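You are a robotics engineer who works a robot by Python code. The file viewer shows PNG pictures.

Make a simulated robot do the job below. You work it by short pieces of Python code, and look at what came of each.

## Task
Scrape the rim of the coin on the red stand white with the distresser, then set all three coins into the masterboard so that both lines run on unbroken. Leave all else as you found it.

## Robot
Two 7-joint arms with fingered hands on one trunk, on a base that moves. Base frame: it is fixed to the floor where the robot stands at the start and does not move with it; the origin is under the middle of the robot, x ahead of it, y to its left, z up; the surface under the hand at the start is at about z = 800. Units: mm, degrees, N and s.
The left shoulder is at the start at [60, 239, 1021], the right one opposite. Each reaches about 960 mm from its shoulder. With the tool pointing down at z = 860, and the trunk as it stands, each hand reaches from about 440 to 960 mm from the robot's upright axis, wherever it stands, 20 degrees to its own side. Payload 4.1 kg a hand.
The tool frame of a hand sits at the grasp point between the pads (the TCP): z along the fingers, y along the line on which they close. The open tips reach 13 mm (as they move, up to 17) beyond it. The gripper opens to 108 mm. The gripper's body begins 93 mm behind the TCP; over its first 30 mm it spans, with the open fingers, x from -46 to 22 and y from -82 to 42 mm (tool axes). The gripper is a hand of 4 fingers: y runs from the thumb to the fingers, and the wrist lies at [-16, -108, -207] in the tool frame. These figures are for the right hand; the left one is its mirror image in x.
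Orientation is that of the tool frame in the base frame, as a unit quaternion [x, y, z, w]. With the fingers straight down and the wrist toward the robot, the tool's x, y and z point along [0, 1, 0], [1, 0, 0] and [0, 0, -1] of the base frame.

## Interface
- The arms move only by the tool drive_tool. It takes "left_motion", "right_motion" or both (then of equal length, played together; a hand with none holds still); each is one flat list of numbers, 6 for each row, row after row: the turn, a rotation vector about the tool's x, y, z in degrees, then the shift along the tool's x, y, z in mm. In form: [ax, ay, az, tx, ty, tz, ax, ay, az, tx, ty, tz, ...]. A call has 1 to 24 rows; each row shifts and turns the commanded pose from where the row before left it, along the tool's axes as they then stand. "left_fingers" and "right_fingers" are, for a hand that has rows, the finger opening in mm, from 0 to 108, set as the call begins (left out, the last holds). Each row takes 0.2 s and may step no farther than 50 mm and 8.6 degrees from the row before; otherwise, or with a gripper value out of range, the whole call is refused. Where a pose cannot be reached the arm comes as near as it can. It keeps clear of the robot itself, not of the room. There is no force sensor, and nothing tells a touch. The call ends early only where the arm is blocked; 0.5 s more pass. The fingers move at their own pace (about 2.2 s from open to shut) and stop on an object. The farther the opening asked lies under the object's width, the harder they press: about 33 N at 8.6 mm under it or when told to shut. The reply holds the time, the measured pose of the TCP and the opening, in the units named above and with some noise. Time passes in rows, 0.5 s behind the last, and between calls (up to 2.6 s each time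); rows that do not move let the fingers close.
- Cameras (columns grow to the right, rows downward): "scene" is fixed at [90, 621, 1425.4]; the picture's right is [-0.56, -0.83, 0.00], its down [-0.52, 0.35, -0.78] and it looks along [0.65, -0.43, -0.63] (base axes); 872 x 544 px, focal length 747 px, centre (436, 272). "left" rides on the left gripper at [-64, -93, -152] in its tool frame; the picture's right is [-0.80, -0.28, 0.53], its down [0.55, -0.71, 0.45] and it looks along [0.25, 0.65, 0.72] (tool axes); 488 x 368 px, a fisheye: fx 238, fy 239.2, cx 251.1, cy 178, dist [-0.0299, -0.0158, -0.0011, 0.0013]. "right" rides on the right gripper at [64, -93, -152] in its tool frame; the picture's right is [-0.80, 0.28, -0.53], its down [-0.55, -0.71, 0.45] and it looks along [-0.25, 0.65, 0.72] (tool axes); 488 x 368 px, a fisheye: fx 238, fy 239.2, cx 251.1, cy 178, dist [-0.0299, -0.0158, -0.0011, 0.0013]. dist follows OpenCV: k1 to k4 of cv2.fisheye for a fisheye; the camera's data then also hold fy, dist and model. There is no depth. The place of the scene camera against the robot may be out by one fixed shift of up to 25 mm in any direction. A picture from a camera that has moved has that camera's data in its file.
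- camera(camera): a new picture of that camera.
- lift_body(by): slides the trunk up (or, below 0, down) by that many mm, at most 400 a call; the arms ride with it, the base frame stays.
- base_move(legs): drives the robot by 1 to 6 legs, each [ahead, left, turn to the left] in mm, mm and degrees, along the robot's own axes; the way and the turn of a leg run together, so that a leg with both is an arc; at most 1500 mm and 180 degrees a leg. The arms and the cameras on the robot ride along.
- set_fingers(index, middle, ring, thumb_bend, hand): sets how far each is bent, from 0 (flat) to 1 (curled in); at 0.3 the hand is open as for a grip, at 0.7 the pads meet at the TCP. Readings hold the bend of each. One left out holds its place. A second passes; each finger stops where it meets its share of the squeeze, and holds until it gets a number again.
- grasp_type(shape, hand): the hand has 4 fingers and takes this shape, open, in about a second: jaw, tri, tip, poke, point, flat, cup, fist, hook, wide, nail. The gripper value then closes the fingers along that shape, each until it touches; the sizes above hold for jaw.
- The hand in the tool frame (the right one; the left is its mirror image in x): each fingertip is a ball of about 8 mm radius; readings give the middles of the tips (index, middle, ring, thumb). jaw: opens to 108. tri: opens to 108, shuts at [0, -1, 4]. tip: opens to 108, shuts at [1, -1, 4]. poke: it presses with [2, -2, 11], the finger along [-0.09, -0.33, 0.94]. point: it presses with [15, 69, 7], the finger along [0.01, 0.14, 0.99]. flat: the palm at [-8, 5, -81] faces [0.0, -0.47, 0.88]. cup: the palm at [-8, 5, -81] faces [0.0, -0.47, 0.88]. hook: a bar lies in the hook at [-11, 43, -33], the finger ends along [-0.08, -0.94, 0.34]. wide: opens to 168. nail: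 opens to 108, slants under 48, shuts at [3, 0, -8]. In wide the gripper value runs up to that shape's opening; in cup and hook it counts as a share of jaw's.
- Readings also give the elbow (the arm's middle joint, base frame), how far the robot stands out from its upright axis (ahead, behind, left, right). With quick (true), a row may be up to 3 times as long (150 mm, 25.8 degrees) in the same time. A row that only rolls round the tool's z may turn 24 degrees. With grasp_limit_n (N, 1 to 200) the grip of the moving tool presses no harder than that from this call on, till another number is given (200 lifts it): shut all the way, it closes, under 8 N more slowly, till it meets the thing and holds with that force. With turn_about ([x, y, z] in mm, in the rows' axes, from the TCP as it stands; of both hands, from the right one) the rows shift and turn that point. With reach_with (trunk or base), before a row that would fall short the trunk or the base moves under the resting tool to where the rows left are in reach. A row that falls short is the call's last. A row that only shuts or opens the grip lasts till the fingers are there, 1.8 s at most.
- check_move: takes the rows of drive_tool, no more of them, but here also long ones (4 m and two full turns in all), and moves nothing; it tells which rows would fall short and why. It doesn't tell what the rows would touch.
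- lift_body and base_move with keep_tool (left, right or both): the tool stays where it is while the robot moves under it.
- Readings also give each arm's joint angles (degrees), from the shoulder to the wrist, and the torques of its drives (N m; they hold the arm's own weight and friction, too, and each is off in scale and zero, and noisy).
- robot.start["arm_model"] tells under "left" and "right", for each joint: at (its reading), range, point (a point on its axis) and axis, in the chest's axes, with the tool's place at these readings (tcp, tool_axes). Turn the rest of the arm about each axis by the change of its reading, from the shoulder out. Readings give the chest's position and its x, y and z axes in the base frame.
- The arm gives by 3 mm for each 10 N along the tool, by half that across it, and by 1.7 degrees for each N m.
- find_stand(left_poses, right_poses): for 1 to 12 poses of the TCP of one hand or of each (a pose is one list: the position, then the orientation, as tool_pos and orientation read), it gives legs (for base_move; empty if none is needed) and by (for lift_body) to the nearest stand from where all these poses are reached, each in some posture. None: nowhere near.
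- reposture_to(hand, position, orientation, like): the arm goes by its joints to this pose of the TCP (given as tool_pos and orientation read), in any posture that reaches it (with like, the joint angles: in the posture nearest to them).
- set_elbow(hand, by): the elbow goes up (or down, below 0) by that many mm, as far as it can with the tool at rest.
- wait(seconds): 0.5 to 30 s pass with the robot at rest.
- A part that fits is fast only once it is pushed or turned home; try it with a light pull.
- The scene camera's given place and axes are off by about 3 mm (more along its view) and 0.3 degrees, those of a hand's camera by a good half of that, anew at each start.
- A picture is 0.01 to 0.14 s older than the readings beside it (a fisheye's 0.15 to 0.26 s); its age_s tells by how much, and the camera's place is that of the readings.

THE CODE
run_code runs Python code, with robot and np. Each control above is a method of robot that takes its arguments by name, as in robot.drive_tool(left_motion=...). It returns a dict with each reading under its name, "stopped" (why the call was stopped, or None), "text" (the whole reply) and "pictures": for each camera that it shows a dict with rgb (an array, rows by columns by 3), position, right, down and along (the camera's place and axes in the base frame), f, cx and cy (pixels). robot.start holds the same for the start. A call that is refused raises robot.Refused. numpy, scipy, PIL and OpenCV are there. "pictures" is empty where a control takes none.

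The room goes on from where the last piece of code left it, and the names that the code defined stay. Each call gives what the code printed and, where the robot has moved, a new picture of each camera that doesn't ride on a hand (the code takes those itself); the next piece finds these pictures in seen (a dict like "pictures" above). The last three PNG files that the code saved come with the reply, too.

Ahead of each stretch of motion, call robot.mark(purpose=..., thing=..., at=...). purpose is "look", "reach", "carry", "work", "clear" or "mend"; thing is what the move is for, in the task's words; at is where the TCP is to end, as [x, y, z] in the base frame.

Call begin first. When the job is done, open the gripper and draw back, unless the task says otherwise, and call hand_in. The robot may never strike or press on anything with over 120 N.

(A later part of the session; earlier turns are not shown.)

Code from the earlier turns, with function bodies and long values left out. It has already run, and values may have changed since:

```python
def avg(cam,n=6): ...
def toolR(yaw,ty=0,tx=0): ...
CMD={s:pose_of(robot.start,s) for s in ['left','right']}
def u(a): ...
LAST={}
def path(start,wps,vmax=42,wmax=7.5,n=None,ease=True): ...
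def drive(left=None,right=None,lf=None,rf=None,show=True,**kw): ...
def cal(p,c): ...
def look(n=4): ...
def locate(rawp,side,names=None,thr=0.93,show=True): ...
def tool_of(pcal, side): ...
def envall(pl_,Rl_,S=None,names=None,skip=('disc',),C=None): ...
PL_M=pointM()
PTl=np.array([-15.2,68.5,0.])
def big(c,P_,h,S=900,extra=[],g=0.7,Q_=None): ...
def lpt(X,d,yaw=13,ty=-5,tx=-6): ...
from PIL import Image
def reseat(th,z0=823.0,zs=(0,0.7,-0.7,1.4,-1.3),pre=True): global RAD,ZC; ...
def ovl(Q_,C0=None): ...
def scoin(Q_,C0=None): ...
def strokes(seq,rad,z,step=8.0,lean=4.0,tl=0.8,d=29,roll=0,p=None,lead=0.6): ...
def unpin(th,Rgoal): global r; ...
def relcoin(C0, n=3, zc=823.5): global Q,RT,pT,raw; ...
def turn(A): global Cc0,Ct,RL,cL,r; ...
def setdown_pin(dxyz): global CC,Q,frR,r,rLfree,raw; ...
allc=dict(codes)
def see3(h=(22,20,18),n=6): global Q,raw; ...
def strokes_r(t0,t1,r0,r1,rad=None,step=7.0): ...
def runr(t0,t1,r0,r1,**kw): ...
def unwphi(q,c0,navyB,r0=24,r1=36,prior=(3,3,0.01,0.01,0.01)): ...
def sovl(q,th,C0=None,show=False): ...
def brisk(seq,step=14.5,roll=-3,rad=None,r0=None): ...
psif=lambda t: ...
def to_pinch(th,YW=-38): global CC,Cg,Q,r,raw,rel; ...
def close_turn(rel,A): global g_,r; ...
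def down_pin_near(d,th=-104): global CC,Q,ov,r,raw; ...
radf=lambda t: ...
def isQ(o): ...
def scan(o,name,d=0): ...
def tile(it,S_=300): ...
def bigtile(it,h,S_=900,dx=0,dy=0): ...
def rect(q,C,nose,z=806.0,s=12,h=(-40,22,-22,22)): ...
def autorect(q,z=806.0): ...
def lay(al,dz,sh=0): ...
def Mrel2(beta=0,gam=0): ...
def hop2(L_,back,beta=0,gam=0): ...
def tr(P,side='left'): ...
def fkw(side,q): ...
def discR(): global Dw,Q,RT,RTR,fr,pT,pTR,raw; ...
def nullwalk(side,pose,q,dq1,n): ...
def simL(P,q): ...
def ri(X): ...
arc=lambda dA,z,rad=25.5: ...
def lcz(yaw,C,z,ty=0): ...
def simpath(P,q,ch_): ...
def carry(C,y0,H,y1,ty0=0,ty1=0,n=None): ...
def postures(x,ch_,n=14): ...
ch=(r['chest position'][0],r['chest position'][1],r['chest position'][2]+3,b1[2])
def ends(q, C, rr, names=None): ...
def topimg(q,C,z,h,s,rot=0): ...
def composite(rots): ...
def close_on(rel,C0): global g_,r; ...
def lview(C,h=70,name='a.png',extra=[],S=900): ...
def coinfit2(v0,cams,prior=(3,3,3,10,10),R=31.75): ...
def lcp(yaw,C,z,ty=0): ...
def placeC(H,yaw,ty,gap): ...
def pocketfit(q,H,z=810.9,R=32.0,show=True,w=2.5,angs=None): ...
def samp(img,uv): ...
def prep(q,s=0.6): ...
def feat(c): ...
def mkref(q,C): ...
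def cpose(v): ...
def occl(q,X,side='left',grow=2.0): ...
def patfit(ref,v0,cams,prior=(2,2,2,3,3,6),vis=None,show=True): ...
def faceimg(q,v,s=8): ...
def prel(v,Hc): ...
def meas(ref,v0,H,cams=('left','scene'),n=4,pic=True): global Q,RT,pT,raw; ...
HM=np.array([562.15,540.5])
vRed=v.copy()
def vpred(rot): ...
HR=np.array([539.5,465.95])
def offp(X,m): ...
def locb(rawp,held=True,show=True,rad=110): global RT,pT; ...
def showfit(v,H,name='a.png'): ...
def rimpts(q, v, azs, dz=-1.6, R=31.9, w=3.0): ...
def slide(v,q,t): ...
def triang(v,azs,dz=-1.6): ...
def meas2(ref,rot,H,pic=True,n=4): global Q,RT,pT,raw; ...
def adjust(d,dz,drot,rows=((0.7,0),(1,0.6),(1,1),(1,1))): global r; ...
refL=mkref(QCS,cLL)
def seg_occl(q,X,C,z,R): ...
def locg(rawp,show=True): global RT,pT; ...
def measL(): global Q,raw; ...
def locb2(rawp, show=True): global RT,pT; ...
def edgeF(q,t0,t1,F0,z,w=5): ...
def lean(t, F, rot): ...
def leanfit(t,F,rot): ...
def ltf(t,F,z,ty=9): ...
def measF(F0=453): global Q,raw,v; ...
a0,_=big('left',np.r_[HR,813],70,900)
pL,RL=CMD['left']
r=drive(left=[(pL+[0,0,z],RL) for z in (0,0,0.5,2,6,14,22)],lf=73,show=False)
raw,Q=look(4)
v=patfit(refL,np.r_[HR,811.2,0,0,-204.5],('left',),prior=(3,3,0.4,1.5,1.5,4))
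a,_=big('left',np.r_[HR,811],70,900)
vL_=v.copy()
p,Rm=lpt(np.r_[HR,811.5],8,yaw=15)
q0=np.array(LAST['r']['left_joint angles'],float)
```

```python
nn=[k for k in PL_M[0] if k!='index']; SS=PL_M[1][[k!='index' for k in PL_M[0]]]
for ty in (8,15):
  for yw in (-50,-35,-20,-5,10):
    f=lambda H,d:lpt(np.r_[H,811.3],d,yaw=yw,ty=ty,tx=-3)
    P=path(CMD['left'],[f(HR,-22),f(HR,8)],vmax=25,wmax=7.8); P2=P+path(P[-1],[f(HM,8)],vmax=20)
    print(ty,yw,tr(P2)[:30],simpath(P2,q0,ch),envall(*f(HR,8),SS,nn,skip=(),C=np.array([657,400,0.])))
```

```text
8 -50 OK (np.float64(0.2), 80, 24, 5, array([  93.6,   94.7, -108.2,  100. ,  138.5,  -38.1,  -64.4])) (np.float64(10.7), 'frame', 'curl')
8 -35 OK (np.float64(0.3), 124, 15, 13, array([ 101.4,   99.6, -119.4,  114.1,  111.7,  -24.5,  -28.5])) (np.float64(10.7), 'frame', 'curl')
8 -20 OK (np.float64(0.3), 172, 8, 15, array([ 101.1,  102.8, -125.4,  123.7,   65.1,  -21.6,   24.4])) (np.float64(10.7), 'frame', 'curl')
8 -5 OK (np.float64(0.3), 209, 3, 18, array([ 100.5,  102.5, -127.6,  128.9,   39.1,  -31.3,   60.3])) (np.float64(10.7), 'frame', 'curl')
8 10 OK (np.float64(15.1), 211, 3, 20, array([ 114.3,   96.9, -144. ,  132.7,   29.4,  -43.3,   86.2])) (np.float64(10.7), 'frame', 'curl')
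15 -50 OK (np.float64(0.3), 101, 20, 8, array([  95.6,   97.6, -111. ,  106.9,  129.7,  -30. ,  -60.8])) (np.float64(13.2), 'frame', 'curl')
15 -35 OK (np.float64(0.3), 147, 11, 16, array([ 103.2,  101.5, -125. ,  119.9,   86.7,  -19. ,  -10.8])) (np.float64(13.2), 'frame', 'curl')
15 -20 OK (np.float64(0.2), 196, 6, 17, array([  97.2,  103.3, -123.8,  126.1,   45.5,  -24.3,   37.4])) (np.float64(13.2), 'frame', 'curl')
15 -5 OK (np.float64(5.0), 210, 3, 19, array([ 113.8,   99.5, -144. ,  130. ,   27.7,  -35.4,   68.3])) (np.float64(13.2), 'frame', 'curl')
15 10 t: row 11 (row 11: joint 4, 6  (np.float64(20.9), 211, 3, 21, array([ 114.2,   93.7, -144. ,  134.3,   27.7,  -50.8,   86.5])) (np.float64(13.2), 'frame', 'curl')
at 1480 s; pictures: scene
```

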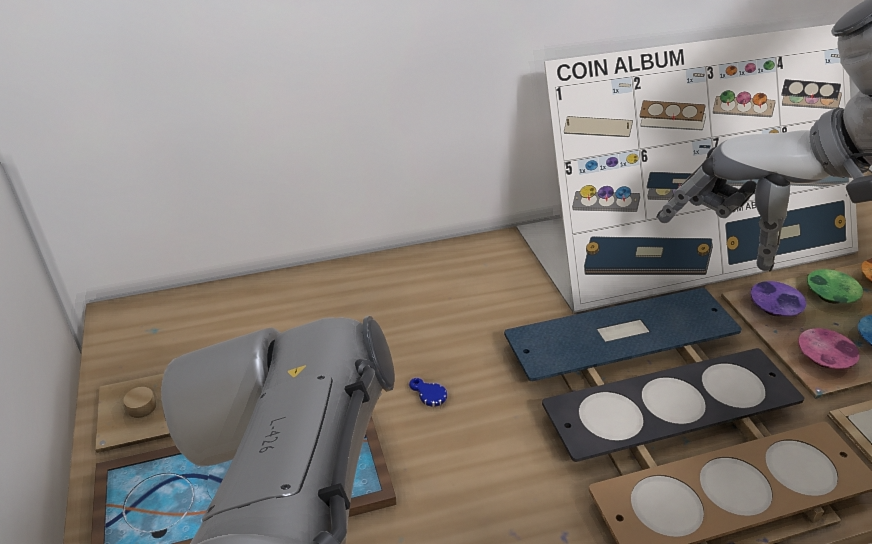

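```python
PY=-23
def pp(X,d): return lpt(np.r_[X[:2],811.3],d,yaw=PY,ty=8,tx=-4)
XL=vL_[:2]-6*u(65)[:2]
robot.mark(purpose='reach',thing='coin in the right pocket, to press it home',at=pp(XL,0)[0].round(1).tolist())
r=robot.grasp_type(shape='point',hand='left'); LAST['r']=r
P=path(CMD['left'],[pp(XL,-22),pp(XL,-6)],vmax=22,wmax=7.5); P+=[P[-1]]; assert tr(P)=='OK'
r=drive(left=P,grasp_limit_n=200)
raw,Q=look(3); Q['left']=locate(raw['left'],'left'); pT,RT=tool_of(Q['left'],'left'); tip=pT+RT@np.array(r['left_fingertips'][0]); print('tip',tip.round(1),'wanted',XL,811.3+7.5+6)
a,_=big('left',np.r_[HR,811],80,900); b,_=big('scene',np.r_[HR,811],70,900); Image.fromarray(np.hstack([a,b])).save('a.png')
```

```text
t 1483.8 stopped None chest [17.8, 50.0, 1018.7]
left [478.3 502.3 822.7] err [-0.9  0.9  1.3] rot [0.2 0.2 0.1] w 0.0 tips [[-14.6, 68.4, -0.6], [11.5, -6.7, -60.8], [27.4, -11.2, -67.2], [-10.2, 34.3, -29.1]] bend [0.27, 0.99, 1.0, 0.99] 
   q [96.1, 105.1, -117.8, 136.6, 50.3, -28.0, 39.0] tau [11.67, 1.93, 10.72, -0.51, -0.85, 0.52, 0.12]
left n 3 rms 0.19 corr [-0.7 -0.8 -0.9  0.4 -0.2 -0.1]
tip [537.4 459.9 828.2] wanted [536.5 459.6] 824.8
at 1484 s; pictures: scene, a.png
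```

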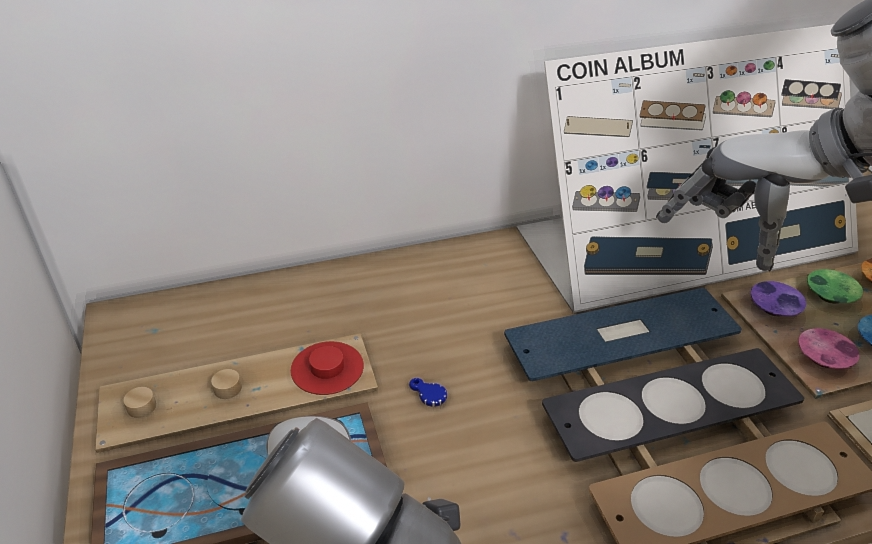

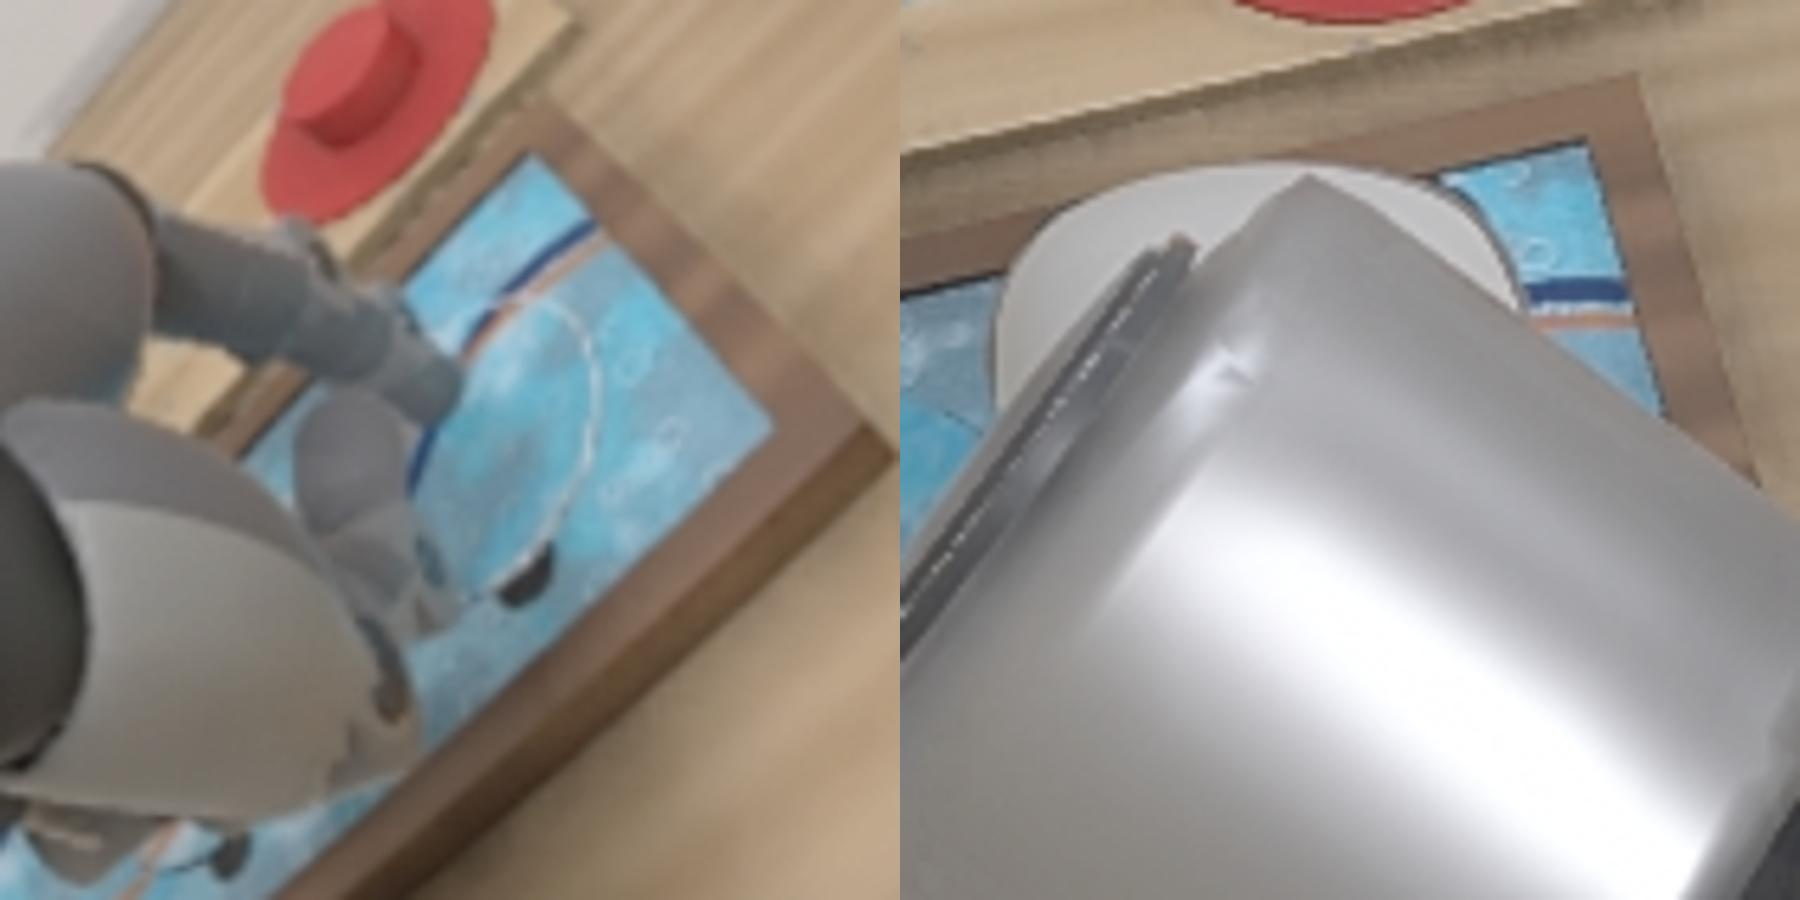

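```python
def press(X,az,L=6.0,d1=8.5,d0=2.7):
    global r
    fwd=u(PY)[:2]; dr=u(az)[:2]; f=lambda s,d:pp(X+s*dr-0.55*max(0,d-d0)*fwd,d)
    P=[f(0,-2),f(0,1.5),f(0.3,4.5),f(0.8,7),f(1.5,d1),f(0.5*L,d1),f(0.8*L,d1),f(L,d1),f(L,d1)]
    r=drive(left=P,show=False); print('loaded tip',r['left_fingertips'][0],r['left_tool_pos'],CMD['left'][0].round(1))
    rawl=avg('left',2)
    r=drive(left=[f(L,6),f(L-0.7,3.5),f(L-1.2,1),f(L-1.2,-4),f(L-1.2,-10),f(L-1.2,-12)],show=False); return rawl
robot.mark(purpose='work',thing='coin in the right pocket, pressed home',at=pp(XL+6*u(65)[:2],8.5)[0].round(1).tolist())
rawl=press(XL-[0.5,0.3],65)
raw,Q=look(4); Q['left']=locate(raw['left'],'left'); pT,RT=tool_of(Q['left'],'left')
a,_=big('left',np.r_[HR,811],55,900); b,_=big('left',np.r_[HR,811],55,900,Q_={'left':cal(rawl,'left')}); Image.fromarray(np.hstack([b,a])).save('a.png')
```

```text
loaded tip [-16.0, 68.6, -1.2] [478.9, 506.6, 812.2] [478.3 507.7 806.9]
left n 3 rms 0.11 corr [ 1.7  0.5 -1.1 -0.   0.1 -0.1]
at 1488 s; pictures: scene, a.png
```

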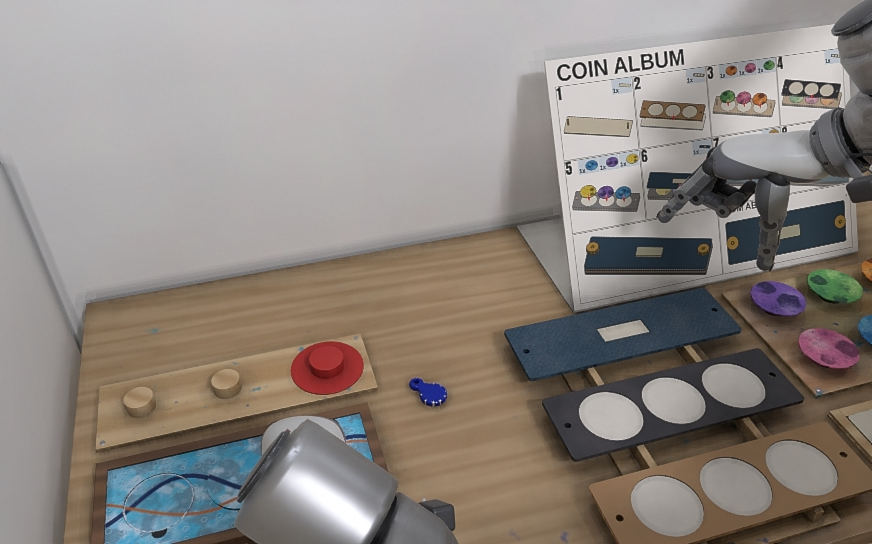

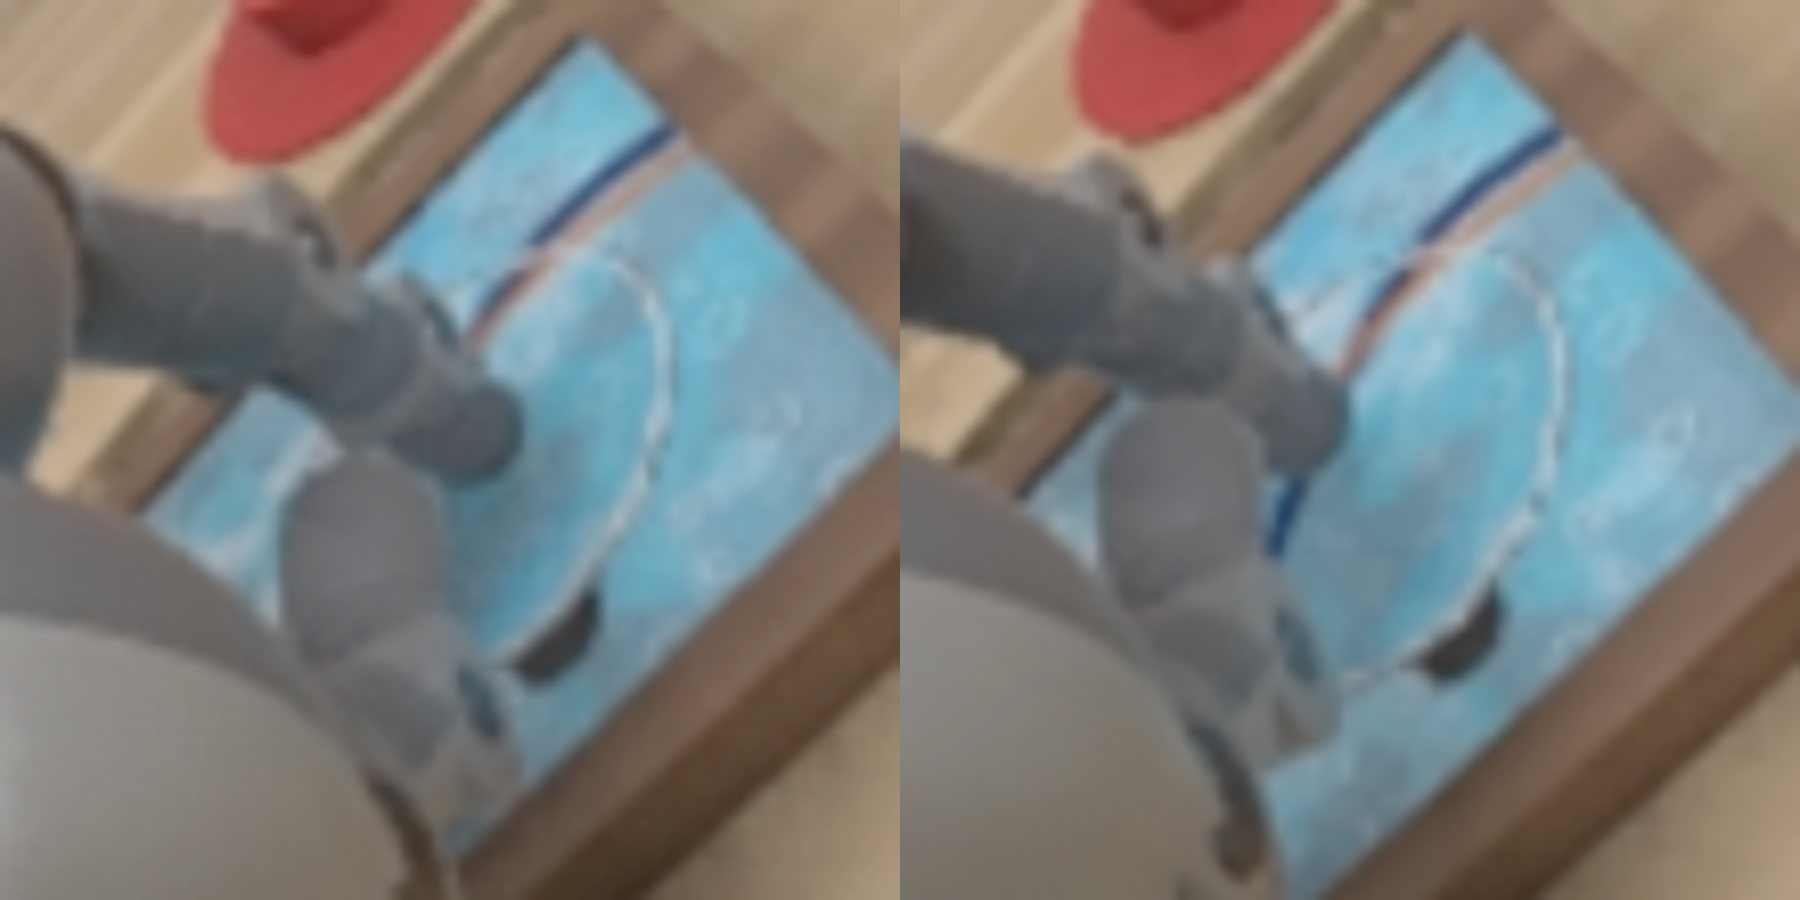

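```python
def press(X,az,L=6.0,d1=6.2,pre=[]):
    global r
    dr=u(az)[:2]; f=lambda s,d:pp(X+s*dr,d)
    P=pre+[f(0,-3),f(0,0.5),f(0.2,3.5),f(0.7,d1-0.7),f(1.5,d1),f(0.5*L,d1),f(0.8*L,d1),f(L,d1),f(L,d1)]; assert tr(P)=='OK'
    r=drive(left=P,show=False); print('loaded tip',r['left_fingertips'][0],r['left_tool_pos'],CMD['left'][0].round(1))
    rawl=avg('left',2)
    r=drive(left=[f(L-0.3,4),f(L-0.8,1.5),f(L-1,-3),f(L-1,-9),f(L-1,-12)],show=False); return rawl
XR=vRed[:2]-5*u(-150)[:2]-[0.5,0.3]
pre=path(CMD['left'],[pp(XR,-8)],vmax=22,ease=False)
print(simpath(pre,np.array(r['left_joint angles'],float),ch))
robot.mark(purpose='work',thing='coin from the red stand, pressed home in the middle pocket',at=pp(XR+5.5*u(-150)[:2],6.2)[0].round(1).tolist())
rawl=press(XR,-150,L=5.5,pre=pre)
raw,Q=look(4); Q['left']=locate(raw['left'],'left'); pT,RT=tool_of(Q['left'],'left')
a,_=big('left',np.r_[(HM+HR)/2,811],85,900); b,_=big('scene',np.r_[(HM+HR)/2,811],95,900); Image.fromarray(np.hstack([a,b])).save('a.png')
```

```text
(np.float64(0.1), 157, 12, 7, array([  98.6,  103.2, -118.4,  121.8,   79. ,  -22.8,   10. ]))
loaded tip [-14.9, 69.3, -0.5] [507.9, 583.0, 813.8] [505.7 582.6 809.2]
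left n 3 rms 0.1 corr [ 0.6 -0.6 -1.1 -0.1  0.1 -0.2]
at 1492 s; pictures: scene, a.png
```

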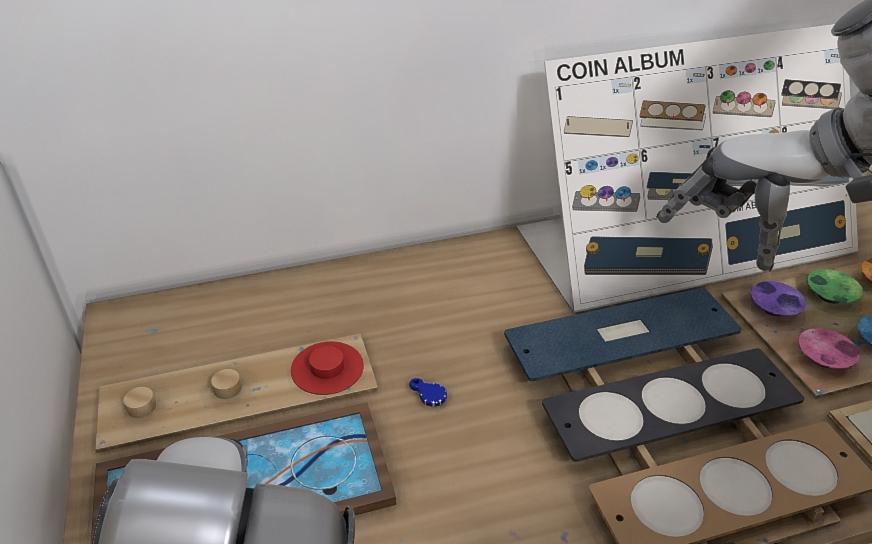

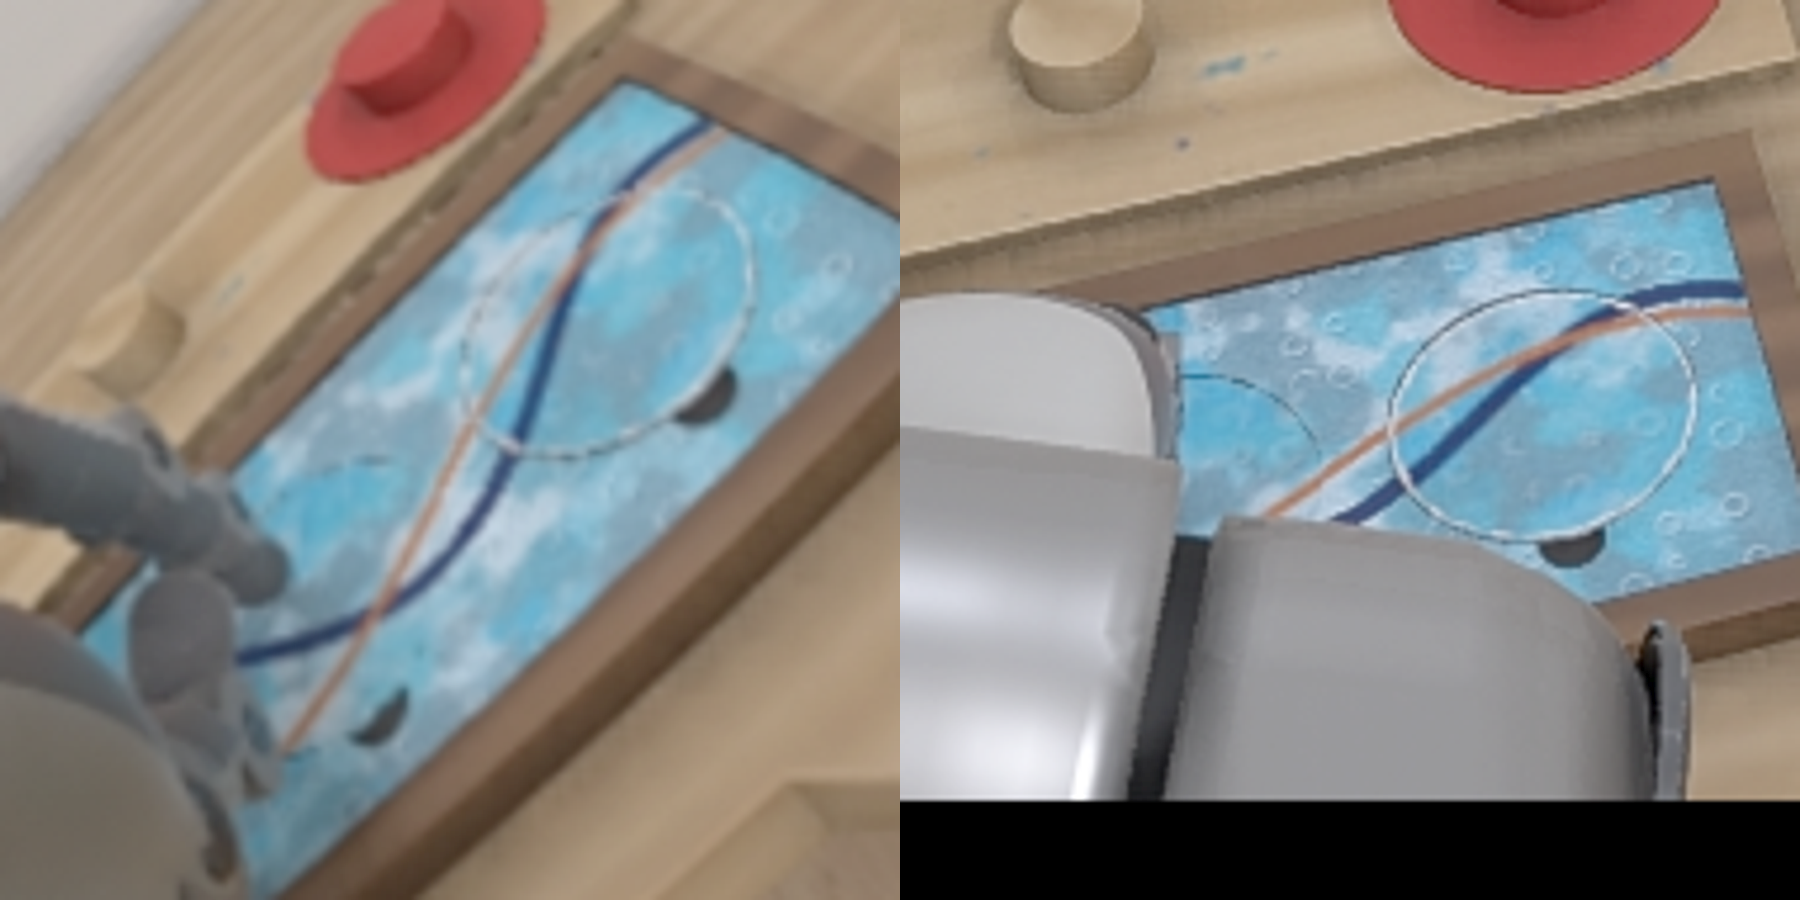

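```python
q0=np.array(r['left_joint angles'],float); pL,RL=CMD['left']; best=None
for goal,yw in (((590,370,930),0),((600,400,930),0),((580,430,930),-10),((560,480,930),-15)):
    P=path(CMD['left'],[(pL+[10,-12,40],RL),(np.array(goal,float),toolR(yw,5,0))],vmax=35)
    s=simpath(P,q0,ch); t_=tr(P); print(goal,len(P),t_[:40],s)
    if best is None and t_=='OK' and s[0]<2 and s[1]>120 and s[2]>5: best=P
assert best
robot.mark(purpose='clear',thing='masterboard with the three coins',at=best[-1][0].round(1).tolist())
r=drive(left=best,show=False); r=robot.grasp_type(shape='jaw',hand='left'); LAST['r']=r; print(r['left_gripper_width'],r['right_gripper_width'],r['left_tool_pos'])
raw,Q=look(6); Q['left']=locate(raw['left'],'left'); pT,RT=tool_of(Q['left'],'left')
ims=[np.clip(255*(np.clip(topimg(Q[c],HM,810.9,(132,55),7)[0],0,255)/255)**0.8,0,255).astype(np.uint8) for c in ('scene','left')]
Image.fromarray(np.vstack(ims)).save('a.png')
```

```text
(590, 370, 930) 10 OK (np.float64(0.3), 162, 15, 10, array([ 108.6,   77.9, -104.4,  128.6,   66.1,  -58.3,   73. ]))
(600, 400, 930) 9 OK (np.float64(0.3), 162, 17, 10, array([ 108. ,   79.8, -105.2,  125.5,   67.4,  -55.8,   67.9]))
(580, 430, 930) 8 OK (np.float64(0.3), 162, 18, 9, array([ 107.9,   86.5, -106. ,  126.3,   72.6,  -48.6,   51.2]))
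(560, 480, 930) 7 OK (np.float64(0.2), 162, 19, 7, array([ 108. ,   93.3, -106.8,  124.7,   80.8,  -44.8,   34.4]))
102.7 100.9 [588.8, 369.8, 930.0]
left n 5 rms 0.24 corr [ 0.3  1.2  0.5 -0.1 -0.  -0. ]
at 1495 s; pictures: scene, a.png
```

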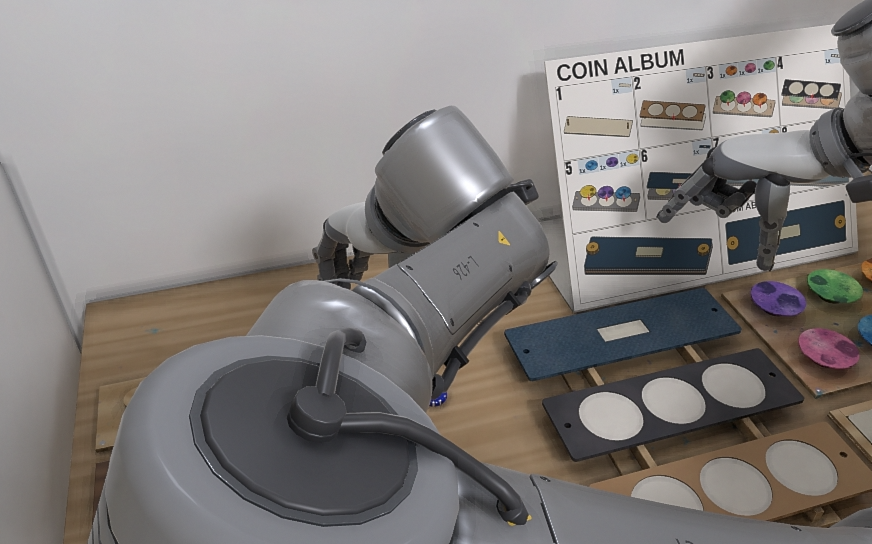

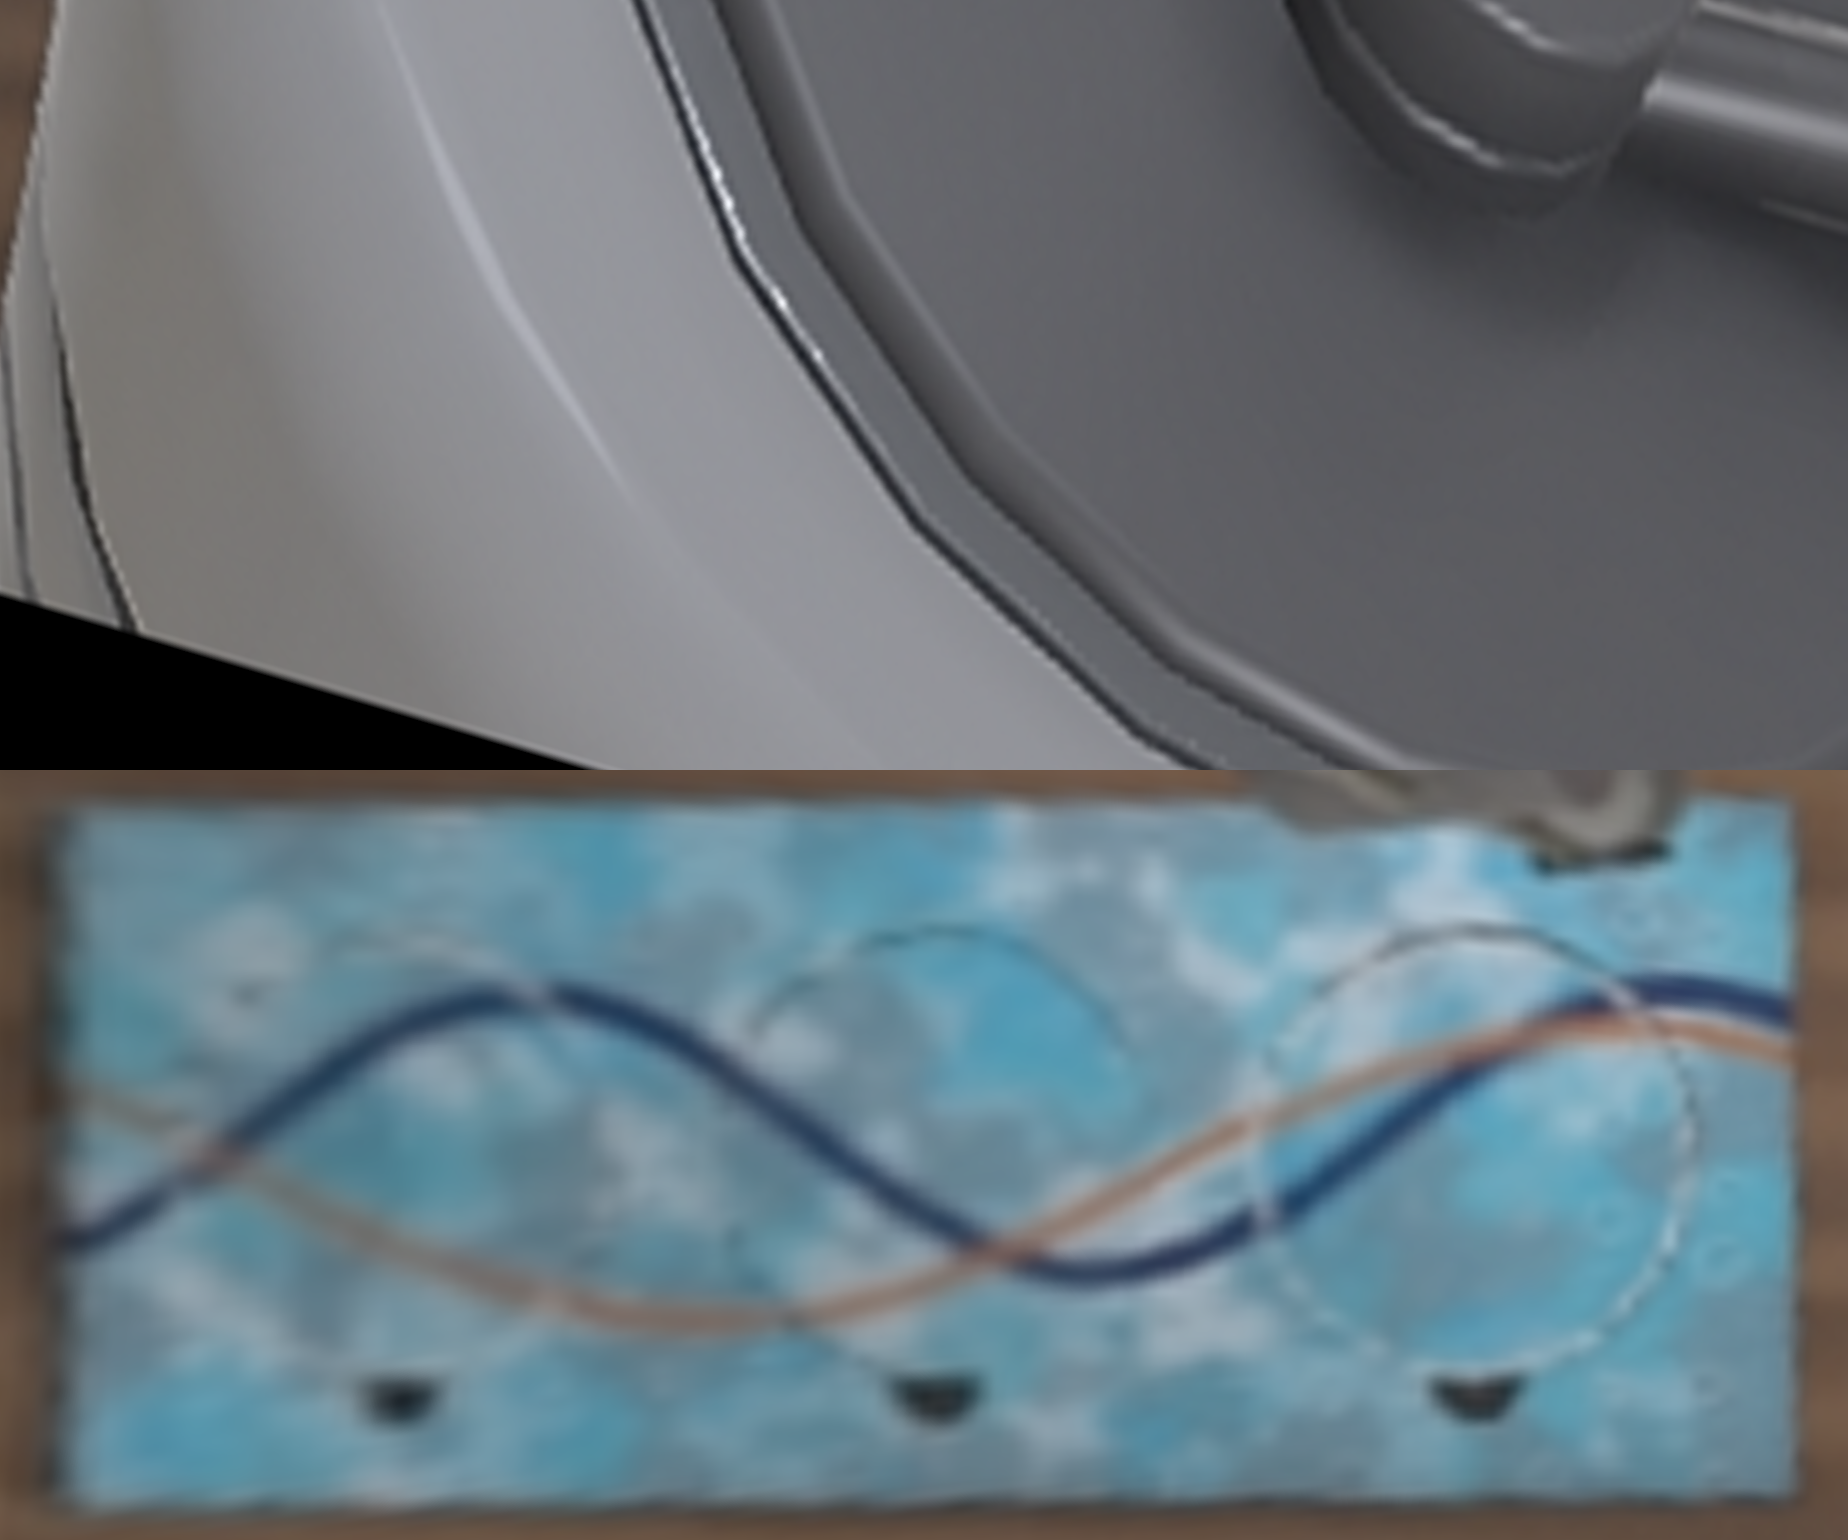

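Request:
hand_in()

```text
Handed in.
```

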